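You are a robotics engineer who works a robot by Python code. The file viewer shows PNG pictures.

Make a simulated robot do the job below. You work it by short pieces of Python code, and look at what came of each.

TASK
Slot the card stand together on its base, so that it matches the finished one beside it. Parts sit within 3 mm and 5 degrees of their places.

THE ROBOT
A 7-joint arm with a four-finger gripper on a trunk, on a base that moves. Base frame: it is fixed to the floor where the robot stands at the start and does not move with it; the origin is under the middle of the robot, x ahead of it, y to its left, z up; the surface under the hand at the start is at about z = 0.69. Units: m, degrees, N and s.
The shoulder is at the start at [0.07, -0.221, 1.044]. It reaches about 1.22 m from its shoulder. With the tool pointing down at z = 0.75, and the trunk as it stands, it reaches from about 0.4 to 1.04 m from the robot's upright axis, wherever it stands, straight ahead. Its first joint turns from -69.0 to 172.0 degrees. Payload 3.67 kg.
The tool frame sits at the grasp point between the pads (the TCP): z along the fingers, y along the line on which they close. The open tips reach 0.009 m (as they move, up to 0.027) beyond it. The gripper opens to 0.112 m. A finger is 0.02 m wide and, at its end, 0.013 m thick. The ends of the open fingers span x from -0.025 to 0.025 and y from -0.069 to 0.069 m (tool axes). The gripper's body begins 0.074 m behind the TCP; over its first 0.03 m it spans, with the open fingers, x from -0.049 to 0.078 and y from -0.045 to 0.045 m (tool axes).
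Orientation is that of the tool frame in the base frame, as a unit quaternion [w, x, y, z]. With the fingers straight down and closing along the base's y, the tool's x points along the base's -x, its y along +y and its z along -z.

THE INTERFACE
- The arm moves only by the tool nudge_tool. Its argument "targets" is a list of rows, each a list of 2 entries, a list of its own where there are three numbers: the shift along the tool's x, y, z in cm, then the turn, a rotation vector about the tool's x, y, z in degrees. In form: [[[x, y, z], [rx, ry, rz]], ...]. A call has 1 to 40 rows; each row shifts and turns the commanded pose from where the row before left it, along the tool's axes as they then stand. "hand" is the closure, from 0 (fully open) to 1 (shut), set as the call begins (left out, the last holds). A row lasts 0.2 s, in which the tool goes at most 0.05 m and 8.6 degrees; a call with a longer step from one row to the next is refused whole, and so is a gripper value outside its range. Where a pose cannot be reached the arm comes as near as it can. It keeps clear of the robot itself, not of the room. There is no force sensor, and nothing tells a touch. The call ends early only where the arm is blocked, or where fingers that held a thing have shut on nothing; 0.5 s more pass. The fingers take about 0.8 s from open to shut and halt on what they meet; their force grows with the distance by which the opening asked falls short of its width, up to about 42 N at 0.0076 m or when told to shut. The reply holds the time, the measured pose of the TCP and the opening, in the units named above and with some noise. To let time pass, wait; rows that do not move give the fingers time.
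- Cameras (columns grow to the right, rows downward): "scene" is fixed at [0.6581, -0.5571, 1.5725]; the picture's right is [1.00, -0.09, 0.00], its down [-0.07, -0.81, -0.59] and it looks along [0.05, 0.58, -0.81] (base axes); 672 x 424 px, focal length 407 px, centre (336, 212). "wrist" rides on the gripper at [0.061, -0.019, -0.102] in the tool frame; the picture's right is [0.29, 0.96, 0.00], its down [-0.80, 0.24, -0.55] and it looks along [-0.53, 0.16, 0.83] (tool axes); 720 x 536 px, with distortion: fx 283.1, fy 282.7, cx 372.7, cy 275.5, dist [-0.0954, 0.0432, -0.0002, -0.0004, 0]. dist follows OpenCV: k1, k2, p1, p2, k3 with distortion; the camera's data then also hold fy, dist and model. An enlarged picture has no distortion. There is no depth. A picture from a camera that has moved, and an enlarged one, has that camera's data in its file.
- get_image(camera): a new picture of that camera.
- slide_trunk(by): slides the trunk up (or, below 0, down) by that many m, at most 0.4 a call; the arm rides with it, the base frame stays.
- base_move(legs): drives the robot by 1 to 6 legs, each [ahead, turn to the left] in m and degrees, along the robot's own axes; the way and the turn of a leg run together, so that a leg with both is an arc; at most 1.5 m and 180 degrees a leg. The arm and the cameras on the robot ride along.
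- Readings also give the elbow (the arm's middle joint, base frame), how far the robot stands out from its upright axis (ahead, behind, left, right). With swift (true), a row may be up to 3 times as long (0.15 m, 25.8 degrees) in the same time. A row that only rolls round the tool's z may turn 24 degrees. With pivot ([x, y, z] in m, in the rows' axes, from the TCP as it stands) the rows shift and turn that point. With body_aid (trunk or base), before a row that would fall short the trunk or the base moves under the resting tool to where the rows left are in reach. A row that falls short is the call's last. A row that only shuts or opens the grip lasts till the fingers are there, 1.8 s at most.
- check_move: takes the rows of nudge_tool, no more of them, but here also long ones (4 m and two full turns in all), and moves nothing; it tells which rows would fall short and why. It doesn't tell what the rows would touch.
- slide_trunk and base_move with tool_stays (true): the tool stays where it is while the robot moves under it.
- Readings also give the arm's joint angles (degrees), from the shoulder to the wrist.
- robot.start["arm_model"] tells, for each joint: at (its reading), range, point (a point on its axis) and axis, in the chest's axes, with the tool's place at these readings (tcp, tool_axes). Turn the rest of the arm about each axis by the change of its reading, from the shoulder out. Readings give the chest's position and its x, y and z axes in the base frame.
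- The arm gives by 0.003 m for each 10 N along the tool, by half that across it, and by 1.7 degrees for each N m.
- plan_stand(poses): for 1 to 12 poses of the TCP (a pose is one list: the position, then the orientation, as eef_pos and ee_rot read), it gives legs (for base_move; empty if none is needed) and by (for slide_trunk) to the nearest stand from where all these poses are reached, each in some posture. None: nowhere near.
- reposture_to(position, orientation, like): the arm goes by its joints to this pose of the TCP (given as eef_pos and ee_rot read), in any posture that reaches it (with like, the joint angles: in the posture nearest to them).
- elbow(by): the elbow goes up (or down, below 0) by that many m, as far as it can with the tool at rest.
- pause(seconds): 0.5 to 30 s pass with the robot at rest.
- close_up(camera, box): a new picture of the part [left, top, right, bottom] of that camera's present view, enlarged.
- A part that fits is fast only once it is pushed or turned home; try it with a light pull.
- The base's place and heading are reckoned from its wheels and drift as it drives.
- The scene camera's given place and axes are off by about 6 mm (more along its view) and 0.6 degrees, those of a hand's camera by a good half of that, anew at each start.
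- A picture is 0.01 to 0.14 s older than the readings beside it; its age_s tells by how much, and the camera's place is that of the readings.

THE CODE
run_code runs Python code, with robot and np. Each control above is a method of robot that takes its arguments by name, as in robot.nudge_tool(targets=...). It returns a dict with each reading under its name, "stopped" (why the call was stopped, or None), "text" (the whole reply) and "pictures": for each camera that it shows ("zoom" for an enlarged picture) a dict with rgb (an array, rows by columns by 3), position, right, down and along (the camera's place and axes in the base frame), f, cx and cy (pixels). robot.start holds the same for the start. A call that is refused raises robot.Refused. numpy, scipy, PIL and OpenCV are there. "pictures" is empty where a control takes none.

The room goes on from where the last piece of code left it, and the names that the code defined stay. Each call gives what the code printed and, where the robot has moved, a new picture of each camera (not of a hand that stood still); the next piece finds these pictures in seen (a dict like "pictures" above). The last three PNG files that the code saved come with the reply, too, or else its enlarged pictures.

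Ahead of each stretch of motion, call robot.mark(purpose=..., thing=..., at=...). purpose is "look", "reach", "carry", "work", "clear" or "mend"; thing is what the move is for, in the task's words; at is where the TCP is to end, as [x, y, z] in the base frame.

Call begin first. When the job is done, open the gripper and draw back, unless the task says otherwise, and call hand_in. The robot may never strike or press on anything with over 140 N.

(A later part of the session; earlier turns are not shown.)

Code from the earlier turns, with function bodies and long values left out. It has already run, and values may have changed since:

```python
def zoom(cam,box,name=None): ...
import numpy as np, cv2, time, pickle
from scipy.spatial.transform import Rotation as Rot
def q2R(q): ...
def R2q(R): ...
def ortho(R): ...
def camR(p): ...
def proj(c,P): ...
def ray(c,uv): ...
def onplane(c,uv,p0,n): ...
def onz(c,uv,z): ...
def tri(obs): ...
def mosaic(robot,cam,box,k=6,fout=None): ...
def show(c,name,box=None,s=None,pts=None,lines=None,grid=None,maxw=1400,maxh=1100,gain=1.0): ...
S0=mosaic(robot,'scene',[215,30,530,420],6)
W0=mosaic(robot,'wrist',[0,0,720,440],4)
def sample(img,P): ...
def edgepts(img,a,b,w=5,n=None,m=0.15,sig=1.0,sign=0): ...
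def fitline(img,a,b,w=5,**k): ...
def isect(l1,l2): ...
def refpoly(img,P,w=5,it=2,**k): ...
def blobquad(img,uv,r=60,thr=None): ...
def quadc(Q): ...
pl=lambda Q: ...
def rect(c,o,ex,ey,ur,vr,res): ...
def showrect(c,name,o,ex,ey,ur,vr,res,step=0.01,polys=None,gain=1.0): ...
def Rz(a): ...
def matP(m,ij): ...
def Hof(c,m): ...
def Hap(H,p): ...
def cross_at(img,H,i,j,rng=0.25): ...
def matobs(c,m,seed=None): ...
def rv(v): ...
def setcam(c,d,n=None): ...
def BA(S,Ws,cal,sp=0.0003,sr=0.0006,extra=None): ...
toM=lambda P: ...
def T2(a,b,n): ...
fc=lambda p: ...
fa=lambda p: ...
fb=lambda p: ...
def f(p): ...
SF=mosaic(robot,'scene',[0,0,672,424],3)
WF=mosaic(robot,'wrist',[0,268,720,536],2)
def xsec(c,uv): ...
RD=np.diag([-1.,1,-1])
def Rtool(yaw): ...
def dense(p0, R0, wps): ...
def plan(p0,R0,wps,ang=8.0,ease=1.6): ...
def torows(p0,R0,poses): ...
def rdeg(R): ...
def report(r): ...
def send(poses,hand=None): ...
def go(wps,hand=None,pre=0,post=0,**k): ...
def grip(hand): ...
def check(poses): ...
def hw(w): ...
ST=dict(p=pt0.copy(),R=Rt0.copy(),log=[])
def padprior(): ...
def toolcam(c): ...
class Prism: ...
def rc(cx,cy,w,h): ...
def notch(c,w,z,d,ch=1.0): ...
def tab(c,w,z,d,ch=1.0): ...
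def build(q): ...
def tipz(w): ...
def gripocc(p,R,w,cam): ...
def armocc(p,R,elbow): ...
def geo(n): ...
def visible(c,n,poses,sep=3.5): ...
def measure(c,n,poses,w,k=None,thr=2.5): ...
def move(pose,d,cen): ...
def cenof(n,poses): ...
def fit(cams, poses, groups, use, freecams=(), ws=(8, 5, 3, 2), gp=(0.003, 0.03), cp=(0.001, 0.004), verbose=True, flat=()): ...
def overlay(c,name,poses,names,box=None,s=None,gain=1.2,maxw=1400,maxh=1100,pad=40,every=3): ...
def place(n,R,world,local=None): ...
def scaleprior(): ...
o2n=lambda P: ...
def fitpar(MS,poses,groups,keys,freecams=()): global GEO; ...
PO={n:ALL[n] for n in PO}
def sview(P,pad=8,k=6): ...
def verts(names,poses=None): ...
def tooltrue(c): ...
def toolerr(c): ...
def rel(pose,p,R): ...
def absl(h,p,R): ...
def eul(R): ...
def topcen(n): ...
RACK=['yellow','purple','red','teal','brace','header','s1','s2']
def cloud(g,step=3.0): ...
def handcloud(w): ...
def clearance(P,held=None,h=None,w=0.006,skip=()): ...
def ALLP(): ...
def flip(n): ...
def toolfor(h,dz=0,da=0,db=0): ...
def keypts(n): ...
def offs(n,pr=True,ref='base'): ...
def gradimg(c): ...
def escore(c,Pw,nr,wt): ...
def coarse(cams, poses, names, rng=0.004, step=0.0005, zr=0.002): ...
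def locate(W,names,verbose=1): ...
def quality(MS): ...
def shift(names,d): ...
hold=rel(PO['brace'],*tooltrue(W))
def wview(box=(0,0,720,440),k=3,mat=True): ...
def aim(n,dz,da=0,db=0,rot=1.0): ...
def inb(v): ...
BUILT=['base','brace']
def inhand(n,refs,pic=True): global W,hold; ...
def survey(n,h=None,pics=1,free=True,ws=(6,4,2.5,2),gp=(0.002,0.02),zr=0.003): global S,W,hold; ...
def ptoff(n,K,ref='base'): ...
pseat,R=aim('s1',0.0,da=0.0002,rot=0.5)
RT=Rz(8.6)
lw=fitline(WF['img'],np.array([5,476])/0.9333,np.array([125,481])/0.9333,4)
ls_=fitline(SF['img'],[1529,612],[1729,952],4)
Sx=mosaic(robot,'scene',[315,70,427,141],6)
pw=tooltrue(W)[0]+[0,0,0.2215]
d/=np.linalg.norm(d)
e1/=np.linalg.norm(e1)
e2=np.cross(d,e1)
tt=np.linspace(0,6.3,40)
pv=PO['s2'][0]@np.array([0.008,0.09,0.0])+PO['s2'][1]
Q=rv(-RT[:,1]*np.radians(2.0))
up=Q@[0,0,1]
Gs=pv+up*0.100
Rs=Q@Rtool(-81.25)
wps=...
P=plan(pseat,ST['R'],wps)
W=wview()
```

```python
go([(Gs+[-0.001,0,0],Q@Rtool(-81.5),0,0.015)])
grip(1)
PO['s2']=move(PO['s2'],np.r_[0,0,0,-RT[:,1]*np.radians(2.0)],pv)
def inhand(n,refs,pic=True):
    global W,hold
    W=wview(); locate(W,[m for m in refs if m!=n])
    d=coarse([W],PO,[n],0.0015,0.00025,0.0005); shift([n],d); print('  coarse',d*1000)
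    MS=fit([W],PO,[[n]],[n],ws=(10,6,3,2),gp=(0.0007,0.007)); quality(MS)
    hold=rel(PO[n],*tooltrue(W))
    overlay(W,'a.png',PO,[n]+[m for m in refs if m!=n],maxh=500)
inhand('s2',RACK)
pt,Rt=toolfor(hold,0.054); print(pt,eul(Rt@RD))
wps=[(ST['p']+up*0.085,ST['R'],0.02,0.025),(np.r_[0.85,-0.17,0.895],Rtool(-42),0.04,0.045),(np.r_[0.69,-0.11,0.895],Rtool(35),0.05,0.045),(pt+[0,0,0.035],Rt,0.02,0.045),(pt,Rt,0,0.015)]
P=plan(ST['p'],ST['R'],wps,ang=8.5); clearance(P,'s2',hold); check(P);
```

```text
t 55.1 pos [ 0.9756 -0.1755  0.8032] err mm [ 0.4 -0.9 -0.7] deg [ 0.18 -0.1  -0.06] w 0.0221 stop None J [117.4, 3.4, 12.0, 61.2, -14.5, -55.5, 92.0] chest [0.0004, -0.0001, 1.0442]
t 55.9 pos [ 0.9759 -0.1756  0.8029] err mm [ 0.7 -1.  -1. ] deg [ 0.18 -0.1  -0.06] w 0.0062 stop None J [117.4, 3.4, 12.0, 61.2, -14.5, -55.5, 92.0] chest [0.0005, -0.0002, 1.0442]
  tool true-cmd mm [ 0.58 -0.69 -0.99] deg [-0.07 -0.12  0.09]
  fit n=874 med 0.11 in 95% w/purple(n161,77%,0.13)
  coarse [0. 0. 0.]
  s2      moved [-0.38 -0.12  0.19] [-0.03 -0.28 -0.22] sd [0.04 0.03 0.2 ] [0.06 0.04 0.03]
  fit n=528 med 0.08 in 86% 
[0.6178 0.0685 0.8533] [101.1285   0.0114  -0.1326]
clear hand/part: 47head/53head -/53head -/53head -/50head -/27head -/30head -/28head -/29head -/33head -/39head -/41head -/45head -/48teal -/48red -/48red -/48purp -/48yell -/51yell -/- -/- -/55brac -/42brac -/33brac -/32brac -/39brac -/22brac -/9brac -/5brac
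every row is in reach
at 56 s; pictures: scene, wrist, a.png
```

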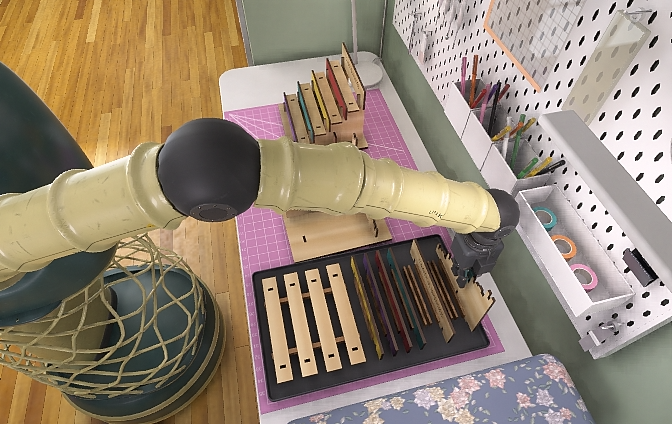

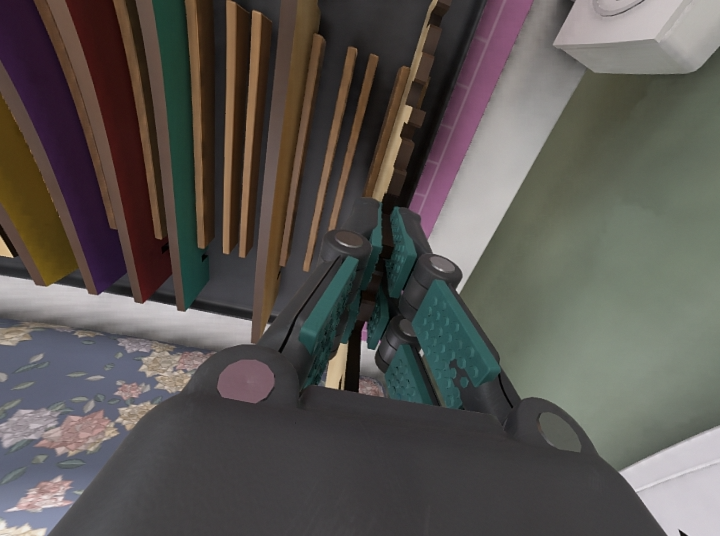

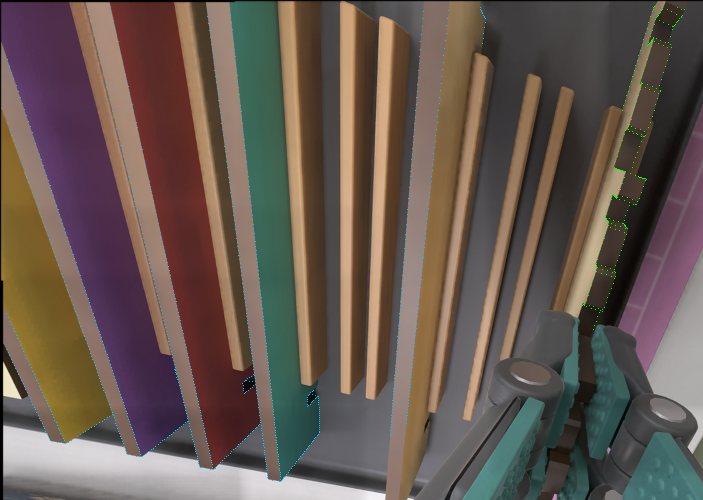

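```python
robot.mark(purpose='carry',thing='second side',at=(pt-[0,0,0.054]).tolist())
send(P)
survey('s2',hold,pics=2); print(ptoff('brace',[20,90,50]))
```

```text
t 61.9 pos [0.6166 0.0684 0.8533] err mm [-1.2 -0.1  0. ] deg [0.06 0.22 0.07] w 0.0062 stop None J [128.6, 12.5, 50.1, 112.0, -58.7, -53.2, -26.0] chest [0.0, 0.0007, 1.0444]
  fit n=4299 med 0.06 in 94% 
  tool true-cmd mm [ 1.73 -0.38  0.42] deg [0.22 0.28 0.1 ]
  in-hand change (tool axes) mm [[0.05, 0.05, 0.24], [0.05, -0.02, 0.38]] deg [0.03 0.06 0.03]
  base [707.7281  77.0821 700.4471] [100.9  -0.    0. ]
  brace   off (a,b,z) mm [ 0.09 -0.3   0.02] [-0.01 -0.3   0.02] rot deg [ 0.   -0.03 -0.07]
  s1      off (a,b,z) mm [-0.35 -0.4  -0.01] [-0.35 -0.09  0.03] rot deg [-0.01 -0.02  0.13]
 HELD
  s2      off (a,b,z) mm [-0.25 -1.28 53.87] [-0.25 -1.09 54.38] rot deg [ 0.2  -0.22  0.08]
[[ 0.12 -0.31  0.03]]
at 62 s; pictures: scene, wrist, a.png, b.png
```

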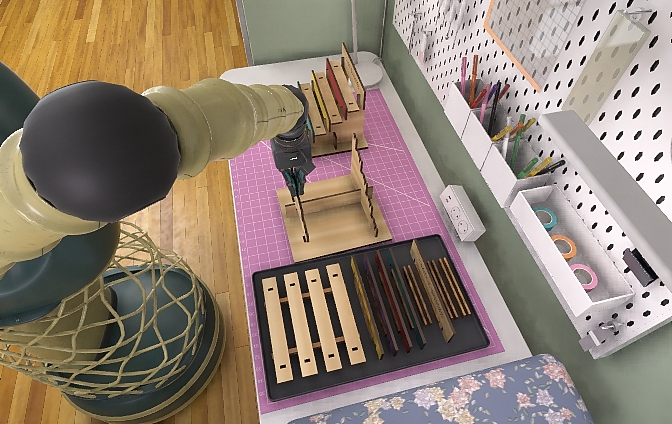

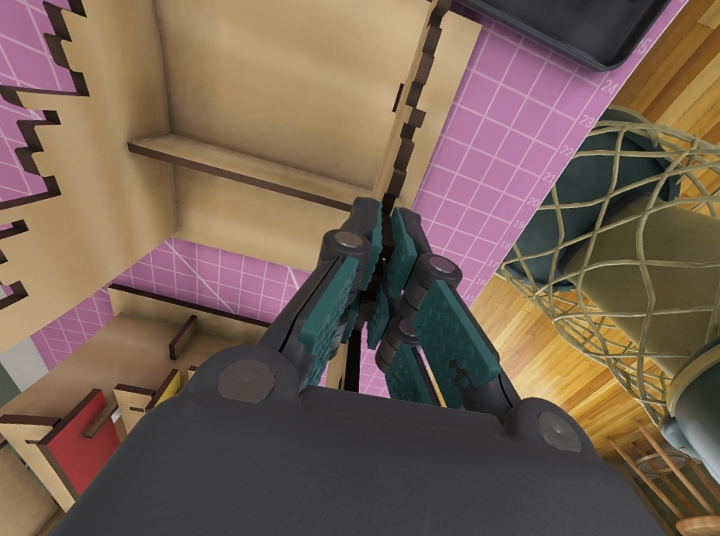

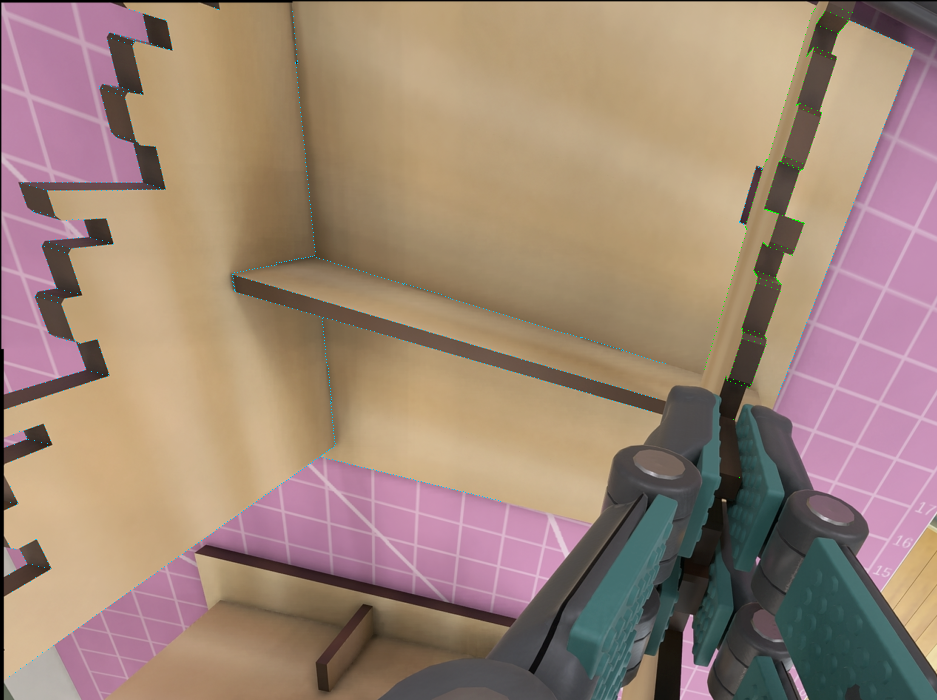

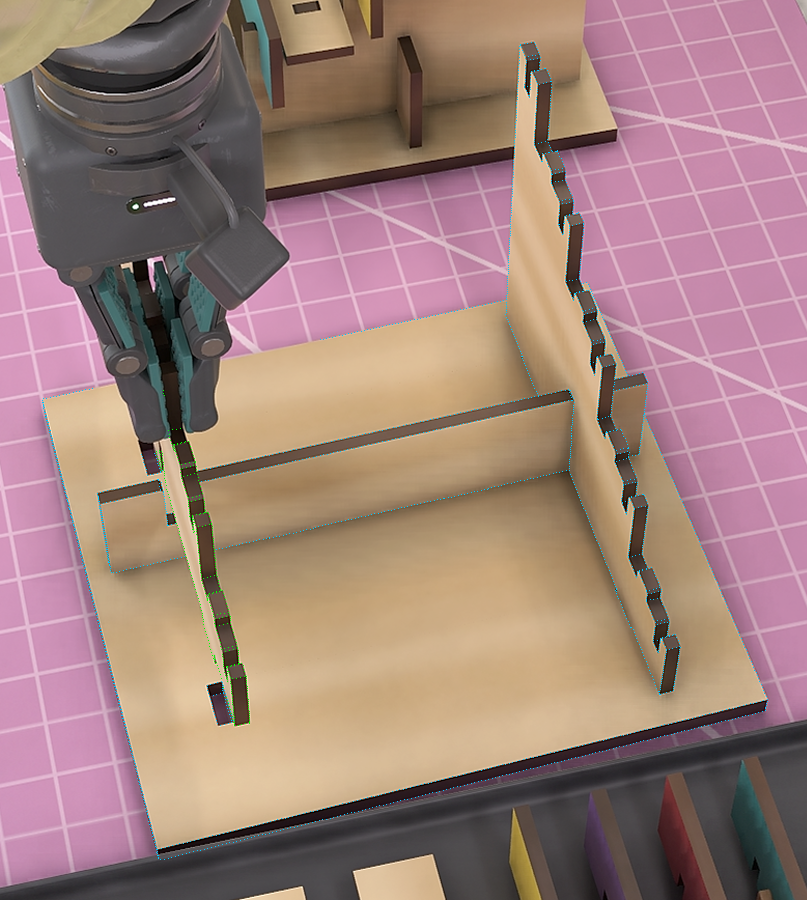

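```python
p,R=aim('s2',0.027,da=0.0001,db=-0.0003)
go([(p+[0,0,0.0245],R,0,0.002),(p,R,0,0.006)])
survey('s2',hold,pics=0);
```

```text
t 63.9 pos [0.6163 0.0691 0.8256] err mm [-0.1  0.  -0.5] deg [ 0.12 -0.04  0.08] w 0.0062 stop None J [127.3, 11.3, 48.5, 112.5, -61.0, -50.6, -24.3] chest [0.0003, -0.0014, 1.0441]
  fit n=3593 med 0.05 in 95% 
  tool true-cmd mm [ 1.77 -0.91 -0.48] deg [0.29 0.05 0.19]
  in-hand change (tool axes) mm [[-0.01, -0.01, -0.0], [-0.01, 0.0, -0.02]] deg [ 0.   -0.01 -0.01]
  base [707.7219  77.095  700.4469] [100.91  -0.    -0.  ]
  brace   off (a,b,z) mm [ 0.06 -0.36  0.08] [-0.04 -0.36  0.07] rot deg [ 0.   -0.03 -0.08]
  s1      off (a,b,z) mm [-0.37 -0.35  0.01] [-0.37 -0.1   0.08] rot deg [-0.01 -0.03  0.11]
 HELD
  s2      off (a,b,z) mm [-0.37 -0.77 26.06] [-0.37 -0.59 26.14] rot deg [-0.23 -0.03  0.08]
at 64 s; pictures: scene, wrist, b.png
```

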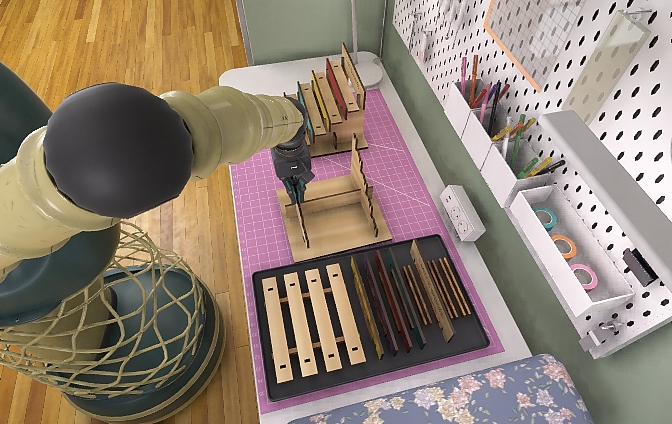

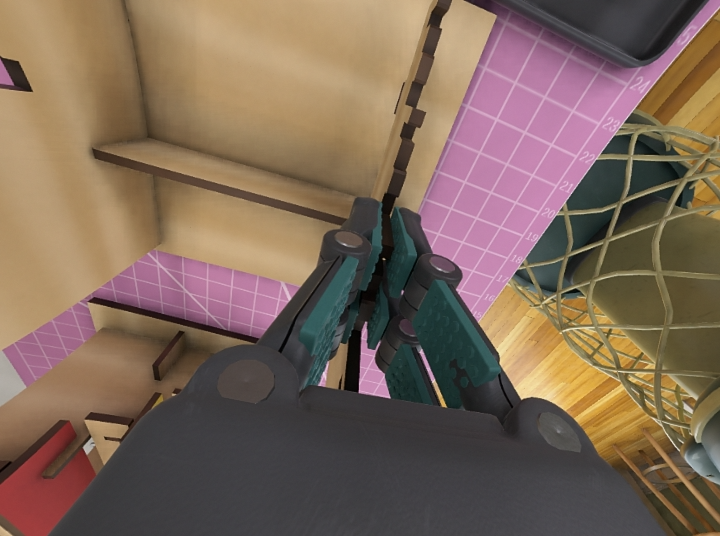

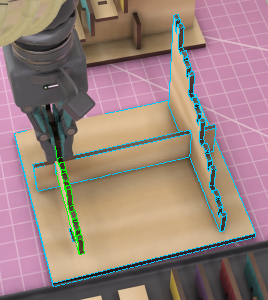

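```python
p,R=aim('s2',0.0103,da=0.0001,db=-0.0001,rot=0.6)
go([(p+[0,0,0.0145],R,0,0.002),(p,R,0,0.005)])
survey('s2',hold,pics=0);
```

```text
t 65.4 pos [0.6161 0.0686 0.8097] err mm [ 0.1 -0.9 -0.6] deg [-0.26  0.03  0.12] w 0.0062 stop None J [126.5, 10.2, 47.4, 112.4, -61.8, -49.6, -23.6] chest [0.0004, -0.001, 1.0441]
  fit n=3254 med 0.05 in 95% 
  tool true-cmd mm [ 1.93 -1.28 -0.45] deg [-0.14 -0.06  0.18]
  in-hand change (tool axes) mm [[-0.01, -0.02, -0.02], [-0.01, -0.02, -0.04]] deg [ 0.01 -0.01 -0.  ]
  base [707.6884  77.0866 700.4429] [100.91  -0.    -0.  ]
  brace   off (a,b,z) mm [-0.08 -0.1  -0.06] [ 0.04 -0.1   0.07] rot deg [-0.09 -1.41  0.08]
  s1      off (a,b,z) mm [-0.34 -0.38 -0.02] [-0.34 -0.12  0.03] rot deg [-0.01 -0.02  0.11]
 HELD
  s2      off (a,b,z) mm [-1.11 -0.35 10.87] [-1.11 -0.27  9.89] rot deg [-0.14  0.42  0.03]
at 65 s; pictures: scene, wrist, b.png
```

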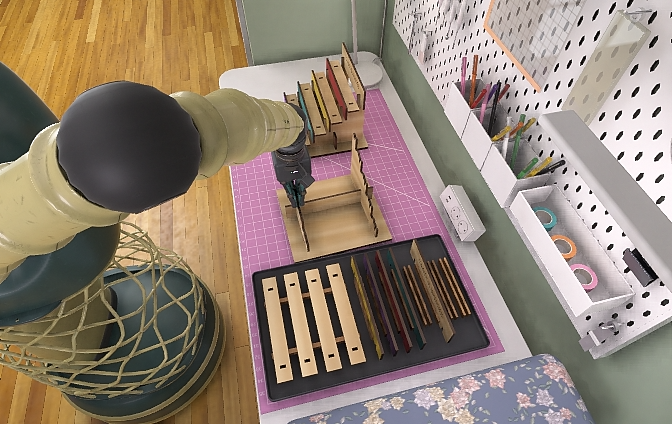

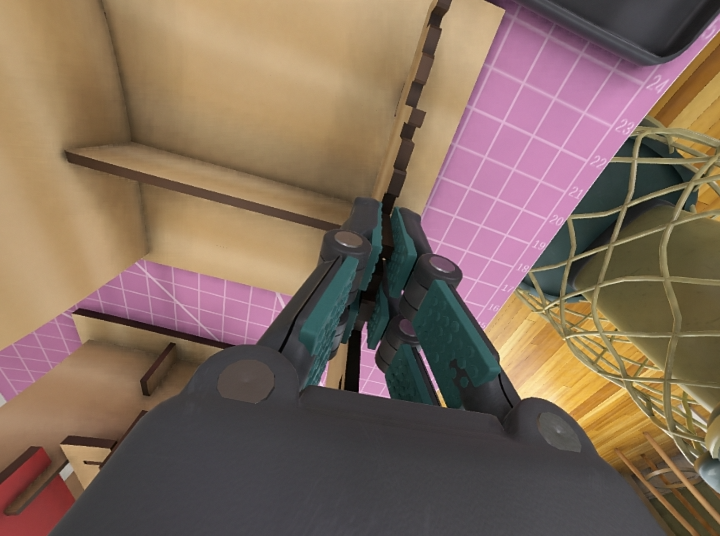

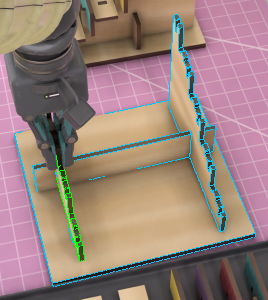

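```python
p,R=aim('s2',0.0055,da=-0.0002,db=-0.00005,rot=0.6)
robot.mark(purpose='work',thing='second side',at=(p-[0,0,0.0055]).tolist())
send([(p+[0,0,0.0045],R),(p+[0,0,0.0037],R),(p+[0,0,0.0025],R),(p+[0,0,0.0012],R),(p,R)])
d,_=survey('s2',hold,pics=0)
if d[:,2].max()<7:
    pseat,R=aim('s2',0.0,da=d[:,0].mean()*0.0004,db=d[:,1].mean()*0.0004,rot=0.4)
    go([(pseat-[0,0,0.0045],R,0,0.003)])
    survey('s2',hold,pics=1)
```

```text
t 66.9 pos [0.6157 0.0688 0.8043] err mm [-0.2 -1.1 -1.2] deg [ 0.02 -0.37  0.05] w 0.0062 stop None J [125.9, 10.5, 47.5, 112.5, -62.7, -49.2, -23.1] chest [0.0012, -0.001, 1.0447]
  coarse [0.5 0.  3. ]
  fit n=3237 med 0.05 in 95% 
  tool true-cmd mm [ 1.97 -1.19  0.17] deg [ 0.1  -0.18  0.2 ]
  in-hand change (tool axes) mm [[0.06, -0.01, 0.18], [0.06, 0.01, 0.34]] deg [ 0.02  0.07 -0.01]
  base [707.7184  77.1008 700.4457] [100.9  -0.   -0. ]
  brace   off (a,b,z) mm [0.07 0.08 0.12] [-0.06  0.08  0.12] rot deg [-0.   -0.05 -0.09]
  s1      off (a,b,z) mm [-0.31 -0.33  0.03] [-0.31 -0.07  0.08] rot deg [-0.   -0.02  0.11]
 HELD
  s2      off (a,b,z) mm [ 0.2  -0.43  5.89] [ 0.2  -0.32  5.83] rot deg [-0.24  0.02  0.05]
t 68.2 pos [0.6161 0.0701 0.799 ] err mm [0.3 0.3 3.9] deg [ 0.03 -0.47  0.07] w 0.0062 stop None J [125.5, 10.2, 47.1, 112.3, -63.0, -48.6, -23.0] chest [0.0007, -0.0012, 1.0449]
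  fit n=3223 med 0.05 in 95% 
  tool true-cmd mm [ 2.4  -0.95  4.44] deg [ 0.15 -0.34  0.18]
  in-hand change (tool axes) mm [[-0.05, 0.56, -0.23], [-0.05, 0.56, -0.38]] deg [-0.42 -0.06  0.  ]
  base [707.7216  77.1357 700.4467] [100.89  -0.    -0.01]
  brace   off (a,b,z) mm [ 0.07 -0.18  0.08] [-0.02 -0.18  0.07] rot deg [ 0.01 -0.03 -0.07]
  s1      off (a,b,z) mm [-0.29 -0.35  0.02] [-0.29 -0.07  0.07] rot deg [ 0.   -0.02  0.12]
 HELD
  s2      off (a,b,z) mm [ 0.26 -0.38  0.01] [ 0.26 -0.32  0.16] rot deg [ 0.11 -0.06  0.02]
at 68 s; pictures: scene, wrist, b.png
```

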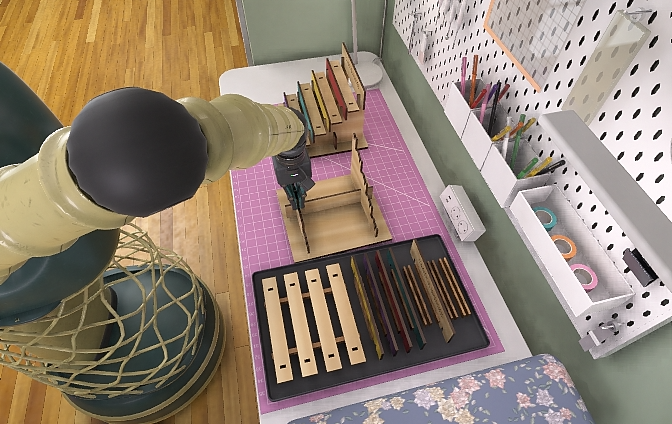

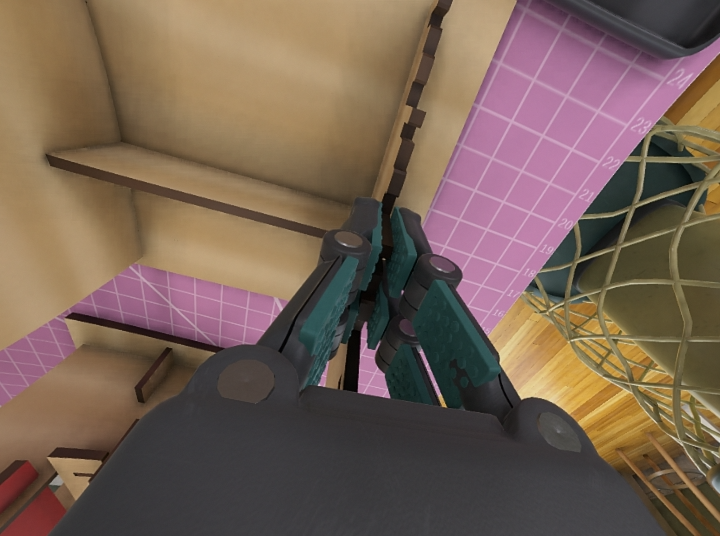

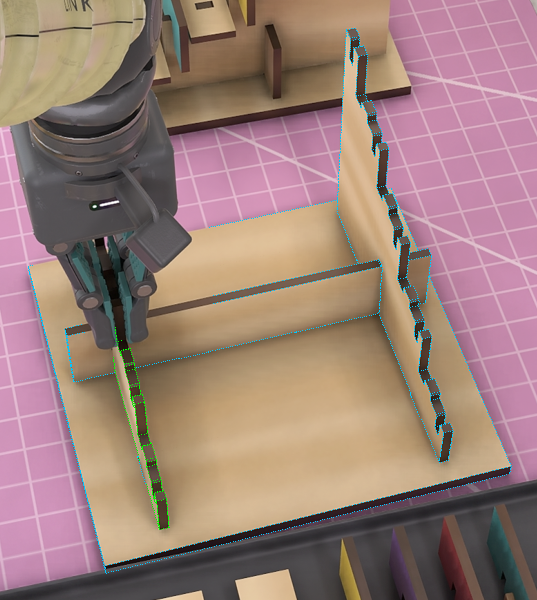

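```python
lib14=r'''
def release(name,w,pup):
    robot.mark(purpose='clear',thing=name,at=np.array(pup).tolist())
    send([(pseat,ST['R'])],hw(w))
    if ST['last']['grip_width']<w-0.003: grip(hw(w))
def hovercheck(n):
    global W,ERR
    W=wview(); locate(W,[m for m in TRAY if m!=n]+BUILT if len(TRAY)>2 else TRAY+BUILT)
    MS=fit([W],PO,[[n]],[n],ws=(8,4,2),gp=(0.0007,0.007),flat=[0]); quality(MS)
    p,R=tooltrue(W); ERR=(p-ST['p'],R@ST['R'].T)
    overlay(W,'a.png',PO,[n]+[m for m in TRAY if m!=n],maxh=400)
'''
open('lib14.py','w').write(lib14); exec(lib14)
cs_=[cenof(n,PO) for n in ('sh3','sh2','sh1','sh0')]; cs_[2][2]=cs_[1][2]
for k in range(4): PO['sh%d'%k]=place('sh%d'%k,Rz(188.6),cs_[k])
SH=['sh0','sh1','sh2','sh3']; RACK.remove('s2'); BUILT.append('s2'); TRAY=SH+RACK
St=sview(verts(TRAY)); MS=fit([St],PO,[[n] for n in SH],TRAY,flat=[0,1,2,3],ws=(5,3,2)); quality(MS)
release('second side',0.040,pseat+[0,0,0.06])
Gp=cenof('sh0',PO)+[0,0,0.0205]; Rp=Rtool(98.6)
wps=[(pseat+[0,0,0.062],ST['R'],0.025,0.03),(Gp+[0,0.02,0.07],Rp,0.04,0.045),(Gp+[0,0.002,0.02],Rp,0,0.02)]
P=plan(ST['p'],ST['R'],wps); clearance(P,w=0.04); check(P)
```

```text
sh0     moved [-0.03 -0.02  0.  ] [ 0.    0.   -0.01] sd [0.02 0.02 0.02] [0.01 0.01 0.02]
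  sh1     moved [ 0.03 -0.01  0.  ] [ 0.    0.   -0.01] sd [0.03 0.02 0.02] [0.01 0.01 0.02]
  sh2     moved [ 0.2  -0.04  0.  ] [0.   0.   0.04] sd [0.02 0.02 0.02] [0.01 0.01 0.02]
  sh3     moved [ 0.02 -0.01  0.  ] [ 0.    0.   -0.01] sd [0.03 0.02 0.02] [0.01 0.01 0.02]
  fit n=3077 med 0.08 in 97% 
t 69.0 pos [0.6165 0.0699 0.7992] err mm [ 0.7  0.1 -0.4] deg [ 0.07 -0.06  0.16] w 0.0399 stop None J [125.5, 10.3, 47.2, 112.2, -62.6, -48.8, -23.3] chest [0.0015, -0.0011, 1.0447]
clear hand/part: 15s2 15s2 19s2 21s2 46s2 55s2 - - - 48sh1 30sh1 15sh1 10sh1
every row is in reach
at 69 s; pictures: scene, wrist, 574_zoom.png, 575_zoom.png, 576_zoom.png
```

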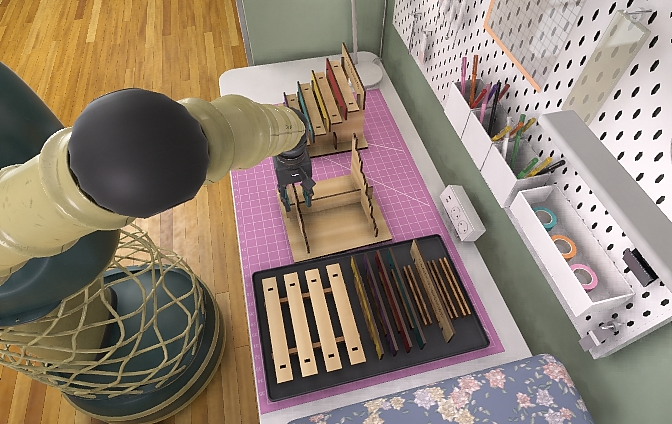

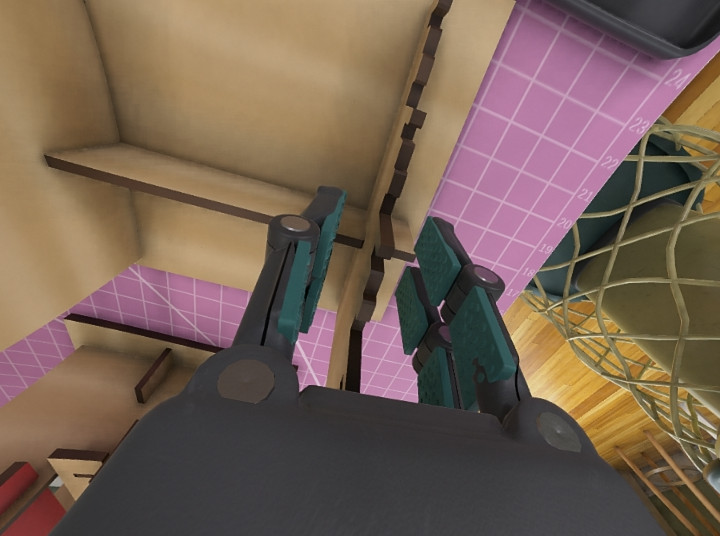

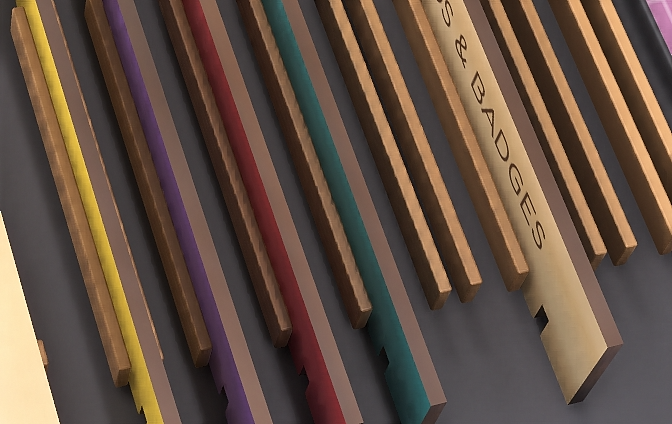

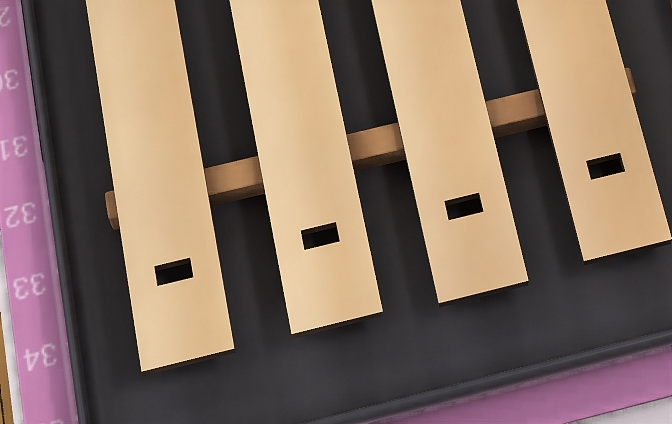

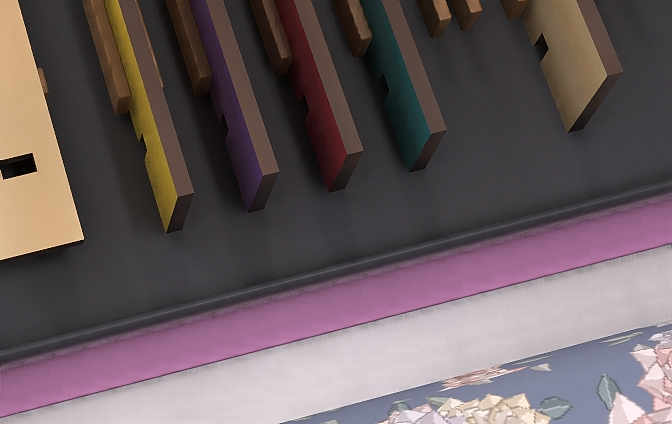

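```python
lib15=r'''
def takeshelf(n):
    global pt,Rt,P
    hovercheck(n)
    G=cenof(n,PO)+[0,0,0.0205]-ERR[0]; R=ERR[1].T@Rtool(eul(PO[n][0])[0]+270+0.15)
    go([(G+[0,0,0.014],R,0.002,0.008),(G,R,0,0.01)])
    r=grip(1); assert 0.028<r['grip_width']<0.035
    inhand(n,TRAY+BUILT)
    pt,Rt=toolfor(hold,0.011); print(pt,eul(Rt@RD))
    zc=pt[2]+0.04
    mid=pt-inb([100,0,0])+[0,0,0.04]
    wps=[(ST['p']+[0,0,0.05],ST['R'],0.025,0.025),(0.5*(ST['p']+mid)*[1,1,0]+[0,0,max(0.805,zc-0.03)],Rtool(60),0.05,0.045),(mid,Rtool(22),0.05,0.045),(pt+inb([-5,0,36]),Rt,0.015,0.04),(pt+inb([-0.7,0,0]),Rt,0,0.012)]
    P=plan(ST['p'],ST['R'],wps,ang=8.5); clearance(P,n,hold,w=0.032); check(P)
'''
open('lib15.py','w').write(lib15); exec(lib15)
robot.mark(purpose='reach',thing='lowest shelf',at=Gp.tolist())
send(P)
takeshelf('sh0')
```

```text
t 71.9 pos [ 0.5605 -0.2293  0.7513] err mm [ 1.3 -1.8 -1.7] deg [-0.07 -0.09  0.32] w 0.0399 stop None J [133.3, 39.0, 26.0, 129.4, -80.7, -45.9, -31.2] chest [0.0011, -0.0011, 1.0445]
  tool true-cmd mm [ 1.59 -1.8  -0.62] deg [-0.    0.1   0.37]
  fit n=872 med 0.09 in 98% w/brace(n37,89%,0.43)
  sh0     moved [ 0.03 -0.03  0.  ] [-0.    0.    0.02] sd [0.02 0.01 0.02] [0.01 0.01 0.01]
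  fit n=155 med 0.08 in 99% 
t 73.0 pos [ 0.5561 -0.2292  0.7331] err mm [-1.5 -1.5 -0.5] deg [-0.    0.1   0.04] w 0.0399 stop None J [131.6, 38.1, 25.1, 129.3, -83.1, -44.0, -28.8] chest [0.0012, -0.0013, 1.0445]
t 73.6 pos [ 0.5581 -0.2279  0.732 ] err mm [ 0.5 -0.2 -1.6] deg [-0.    0.1   0.04] w 0.0321 stop None J [131.5, 38.0, 25.1, 129.3, -83.1, -43.9, -28.8] chest [0.0011, -0.0013, 1.0445]
  tool true-cmd mm [ 1.02 -1.2  -0.73] deg [0.02 0.15 0.02]
  fit n=731 med 0.10 in 96% w/yellow(n64,100%,0.28) w/base(n43,74%,0.25)
  coarse [-1.25  0.25  0.25]
  sh0     moved [ 0.53  0.07 -0.  ] [-0.05 -0.28 -0.32] sd [0.06 0.03 0.2 ] [0.13 0.2  0.04]
  fit n=168 med 0.06 in 100% 
[0.722  0.0042 0.7686] [11.0117 -0.1251  0.3184]
clear hand/part: 8sh1/21sh1 21sh1/31sh1 42sh1/47sh1 48sh1/52sh1 52sh1/48s2 57sh1/49s2 60sh2/47yell 58yell/43yell 46yell/44yell 40yell/45yell 40yell/45yell 40yell/45yell 49yell/28s1 -/6s1 54base/3s1 44base/2s1 40base/1s1
every row is in reach
at 74 s; pictures: scene, wrist, a.png
```

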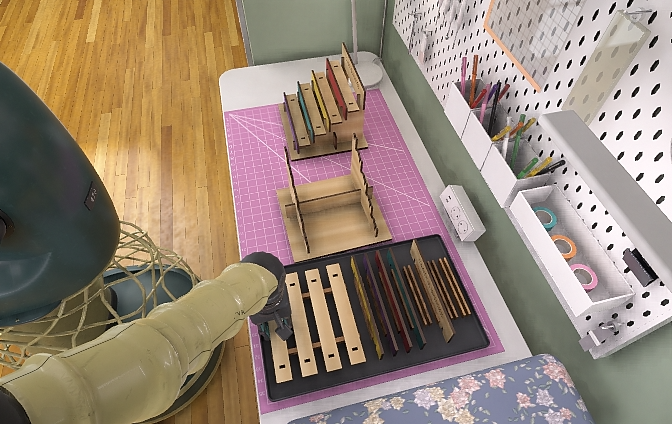

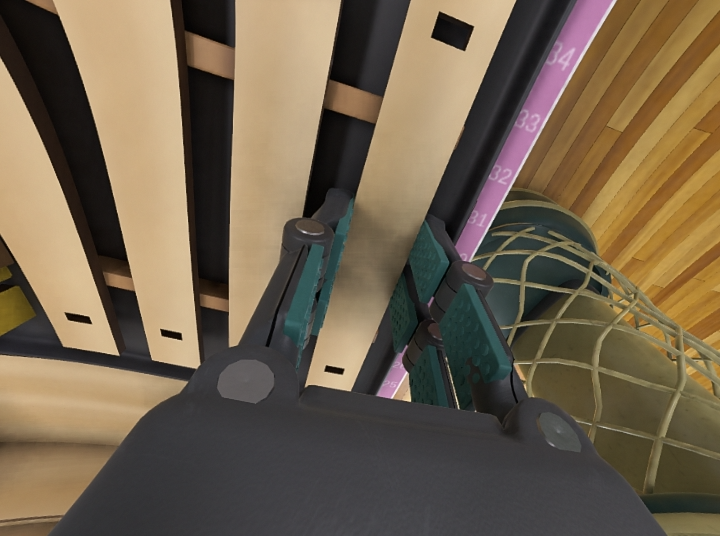

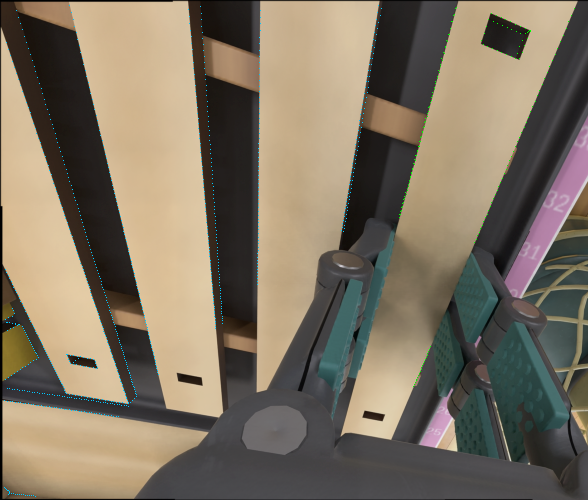

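```python
lib15=r'''
def takeshelf(n):
    hovercheck(n)
    G=cenof(n,PO)+[0,0,0.0205]-ERR[0]*0.7; R=ERR[1].T@Rtool(eul(PO[n][0])[0]+270+0.15)
    go([(G+[0,0,0.014],R,0.002,0.008),(G,R,0,0.01)])
    r=grip(1); assert 0.028<r['grip_width']<0.035
    inhand(n,TRAY+BUILT); planshelf(n)
def planshelf(n):
    global pt,Rt,P
    pt,Rt=toolfor(hold,0.012); print(pt,eul(Rt@RD))
    zc=pt[2]+0.035
    mid=pt-inb([75,0,0])+[0,0,0.035]
    wps=[(ST['p']+[0,0,0.05],ST['R'],0.025,0.025),(0.5*(ST['p']+mid)*[1,1,0]+[0,0,max(0.805,zc-0.03)],Rtool(58),0.05,0.045),(mid,Rtool(18),0.04,0.045),(pt+inb([-20,0,18]),Rt,0.015,0.035),(pt+inb([-4,0,0]),Rt,0,0.012)]
    P=plan(ST['p'],ST['R'],wps,ang=8.5); clearance(P,n,hold,w=0.032); check(P)
def mates(n):
    K=keypts(n)*1000; K[:,2]+=6 if n.startswith('sh') else 22
    m=np.array([ptoff('s2',K[0])[0],ptoff('s1',K[1])[0]]); print('  mates (a,b)',m[:,:2].tolist()); return m
'''
open('lib15.py','w').write(lib15); exec(lib15)
planshelf('sh0')
robot.mark(purpose='carry',thing='lowest shelf',at=(pt-[0,0,0.012]).tolist())
send(P); TRAY.remove('sh0')
survey('sh0',hold,pics=2); mates('sh0');
```

```text
[0.722  0.0042 0.7696] [11.0117 -0.1251  0.3184]
clear hand/part: 8sh1/21sh1 21sh1/32sh1 42sh1/47sh1 48sh1/52sh1 52sh1/45s2 56sh1/45s2 59sh1/52yell -/43yell 48yell/42yell 39yell/42yell 37yell/42yell 33yell/39yell 36yell/29s1 47yell/14s1 44base/7s1 41base/5s1
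every row is in reach
t 77.3 pos [ 0.7216 -0.0003  0.7692] err mm [-1.1 -0.6 -0.4] deg [-0.21 -0.04  0.01] w 0.0321 stop None J [126.7, 7.1, 32.9, 101.6, -47.6, -42.0, 44.1] chest [0.0001, -0.0008, 1.044]
  fit n=2775 med 0.07 in 94% 
  tool true-cmd mm [-0.27 -0.95  0.37] deg [-0.09 -0.2   0.13]
  in-hand change (tool axes) mm [[0.06, 0.06, 0.15], [0.06, 0.04, 0.09]] deg [-0.31 -0.02  0.01]
  base [707.702   77.1596 700.4613] [100.89  -0.    -0.01]
  brace   off (a,b,z) mm [-0.06 -0.41  0.17] [-0.14 -0.41  0.16] rot deg [ 0.01  0.01 -0.06]
  s1      off (a,b,z) mm [-0.37 -0.35  0.11] [-0.37 -0.13  0.26] rot deg [-0.03 -0.06  0.09]
  s2      off (a,b,z) mm [ 0.18 -0.35  0.15] [ 0.18 -0.38  0.2 ] rot deg [ 0.02 -0.02 -0.01]
 HELD
  sh0     off (a,b,z) mm [-5.1   0.41 11.93] [-4.72  0.41 12.54] rot deg [-0.19 -0.19  0.12]
  mates (a,b) [[0.17, -0.37], [-0.42, -0.35]]
at 77 s; pictures: scene, wrist, a.png, b.png
```

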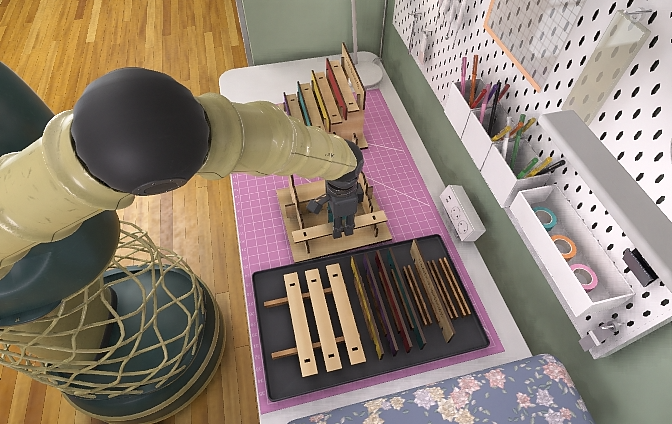

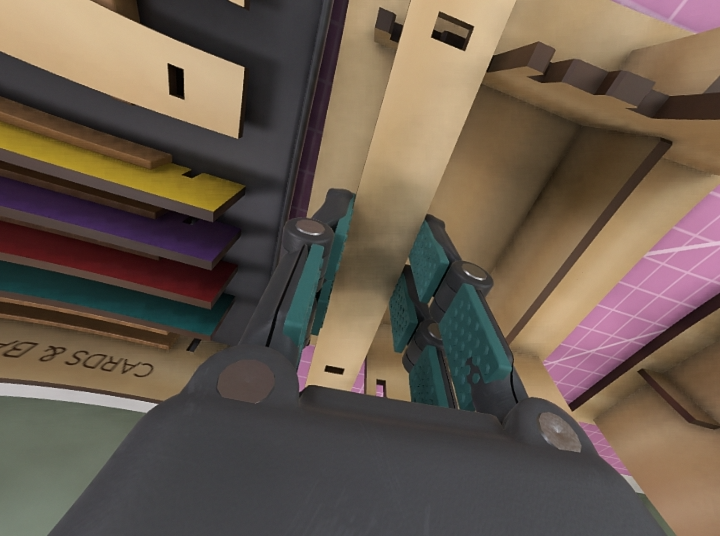

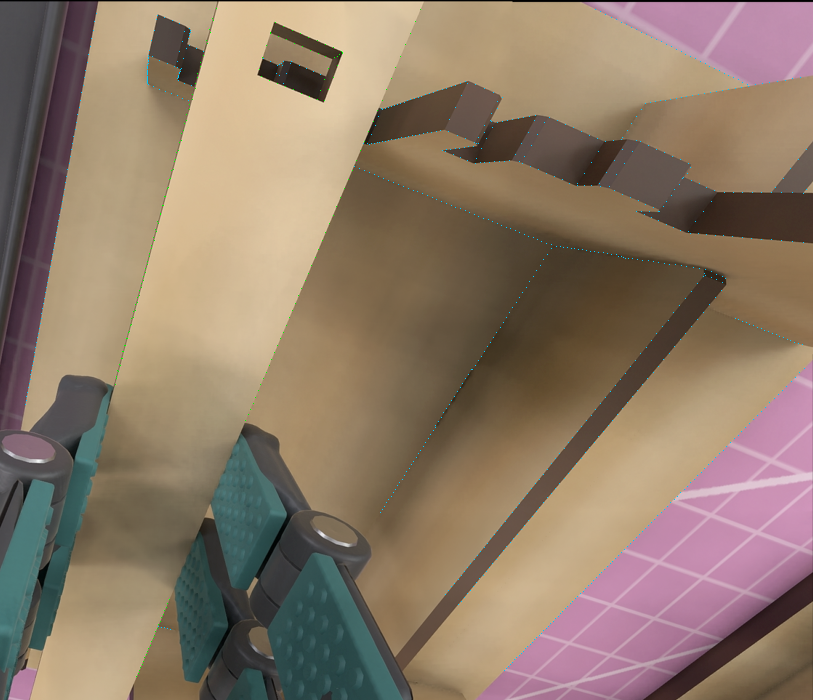

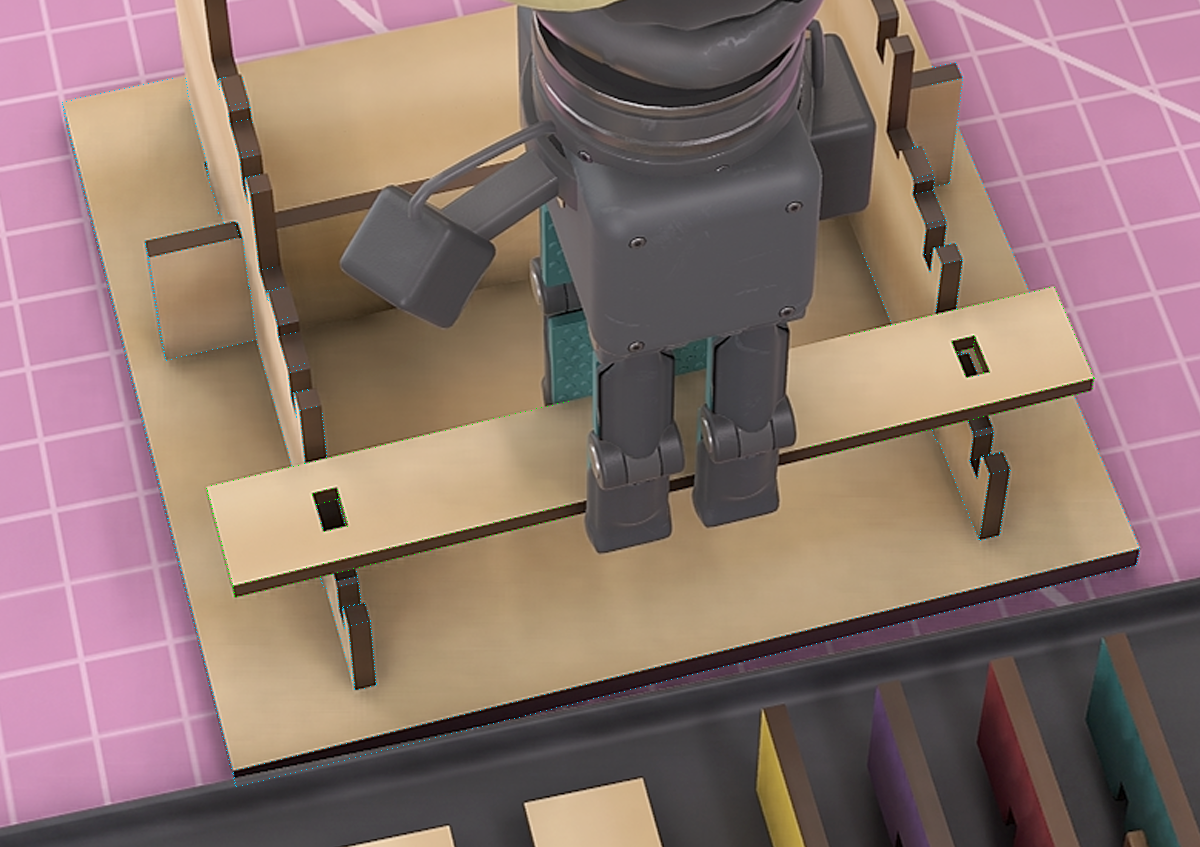

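```python
lib16=r'''
def aim2(n,dz,rot=1.0,gain=1.0,da=0,db=0):
    m=mates(n); Rb,pb=PO['base']; K=keypts(n).mean(0); R,p=PO[n]
    k0=R@K+p; k1=Rb@(K+np.array([m[:,0].mean()/1000+da,m[:,1].mean()/1000+db,dz]))+pb
    k1[:2]=k0[:2]+gain*(k1-k0)[:2]
    Rg=Rb@Rz(-np.degrees((m[0,0]-m[1,0])/180))
    Q=rv(Rot.from_matrix(Rg@R.T).as_rotvec()*rot)
    return k1+Q@(ST['p']-k0),Q@ST['R']
def miss(n):
    d,_=offs(n,False); e=d-mates(n); e[:,2]=d[:,2]; print('  MISS',np.round(e,2).tolist()); return e
'''
open('lib16.py','w').write(lib16); exec(lib16)
p,R=aim2('sh0',0.0075,rot=0.8)
go([(p,R,0,0.003)])
survey('sh0',hold,pics=0); miss('sh0');
```

```text
mates (a,b) [[0.17, -0.37], [-0.42, -0.35]]
t 78.5 pos [0.7248 0.0054 0.7654] err mm [2.2 0.2 0.5] deg [-0.03 -0.17  0.26] w 0.0321 stop None J [126.1, 6.4, 32.9, 101.0, -47.5, -41.8, 44.2] chest [0.0001, -0.0009, 1.044]
  fit n=2752 med 0.08 in 94% 
  tool true-cmd mm [ 1.32 -0.54 -0.05] deg [ 0.1  -0.32  0.4 ]
  in-hand change (tool axes) mm [[0.02, 0.06, 0.19], [0.02, -0.03, 0.04]] deg [-0.18 -0.05  0.03]
  base [707.7103  77.1482 700.4627] [100.89  -0.    -0.01]
  brace   off (a,b,z) mm [-0.03 -0.39  0.1 ] [-0.11 -0.39  0.07] rot deg [ 0.02 -0.   -0.05]
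  s1      off (a,b,z) mm [-0.32 -0.38 -0.01] [-0.32 -0.19  0.03] rot deg [-0.03 -0.01  0.08]
  s2      off (a,b,z) mm [ 0.17 -0.35  0.08] [ 0.17 -0.36  0.16] rot deg [ 0.03 -0.03 -0.  ]
 HELD
  sh0     off (a,b,z) mm [-0.12 -2.03  6.59] [ 0.24 -2.03  7.34] rot deg [-0.24 -0.38  0.11]
  mates (a,b) [[0.14, -0.37], [-0.34, -0.38]]
  MISS [[-0.26, -1.66, 6.59], [0.58, -1.65, 7.34]]
at 78 s; pictures: scene, wrist, b.png
```

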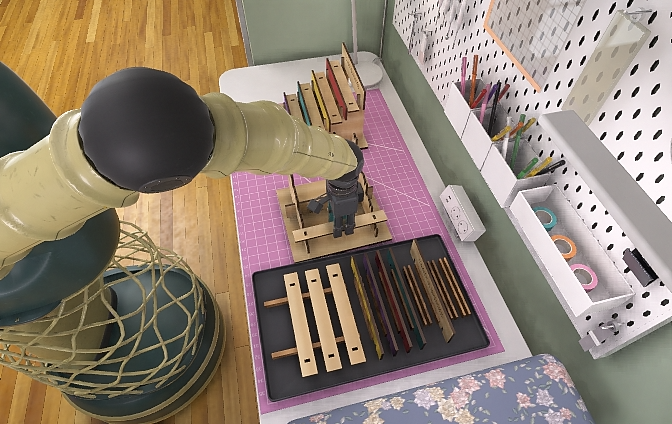

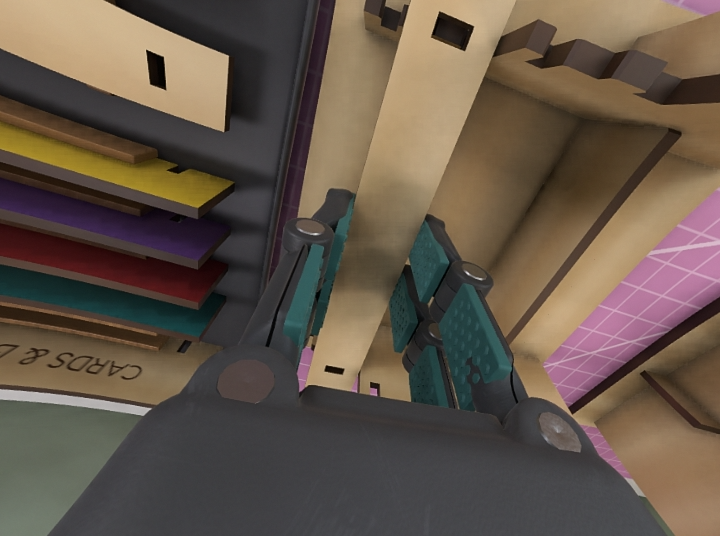

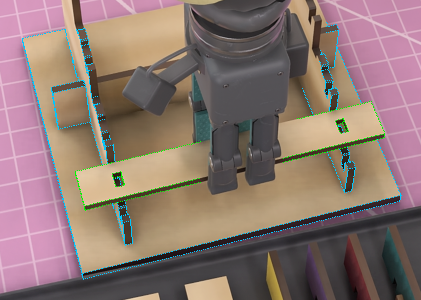

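```python
p,R=aim2('sh0',0.0069,rot=0.6,gain=0.8)
go([(p,R,0,0.003)])
survey('sh0',hold,pics=0); miss('sh0');
```

```text
mates (a,b) [[0.14, -0.37], [-0.34, -0.38]]
t 79.1 pos [0.7229 0.005  0.7644] err mm [ 1.5  0.1 -0.4] deg [-0.14 -0.18  0.06] w 0.0321 stop None J [126.4, 6.0, 32.7, 101.1, -47.4, -41.9, 44.9] chest [0.0002, -0.0009, 1.044]
  fit n=2833 med 0.07 in 93% 
  tool true-cmd mm [ 1.44 -0.43  0.42] deg [-0.14 -0.39  0.05]
  in-hand change (tool axes) mm [[0.01, -0.01, -0.05], [0.01, -0.01, -0.04]] deg [0.05 0.   0.  ]
  base [707.7114  77.1468 700.4653] [100.89  -0.    -0.01]
  brace   off (a,b,z) mm [-0.04 -0.39  0.11] [-0.12 -0.39  0.09] rot deg [ 0.01  0.   -0.06]
  s1      off (a,b,z) mm [-0.32 -0.38  0.  ] [-0.32 -0.18  0.05] rot deg [-0.02 -0.02  0.09]
  s2      off (a,b,z) mm [ 0.17 -0.34  0.11] [ 0.17 -0.36  0.2 ] rot deg [ 0.02 -0.04 -0.01]
 HELD
  sh0     off (a,b,z) mm [ 0.53 -0.85  7.22] [-0.71 -0.84  7.59] rot deg [-0.12  0.15 -0.4 ]
  mates (a,b) [[0.14, -0.36], [-0.34, -0.38]]
  MISS [[0.39, -0.49, 7.22], [-0.37, -0.46, 7.59]]
at 79 s; pictures: scene, wrist, b.png
```

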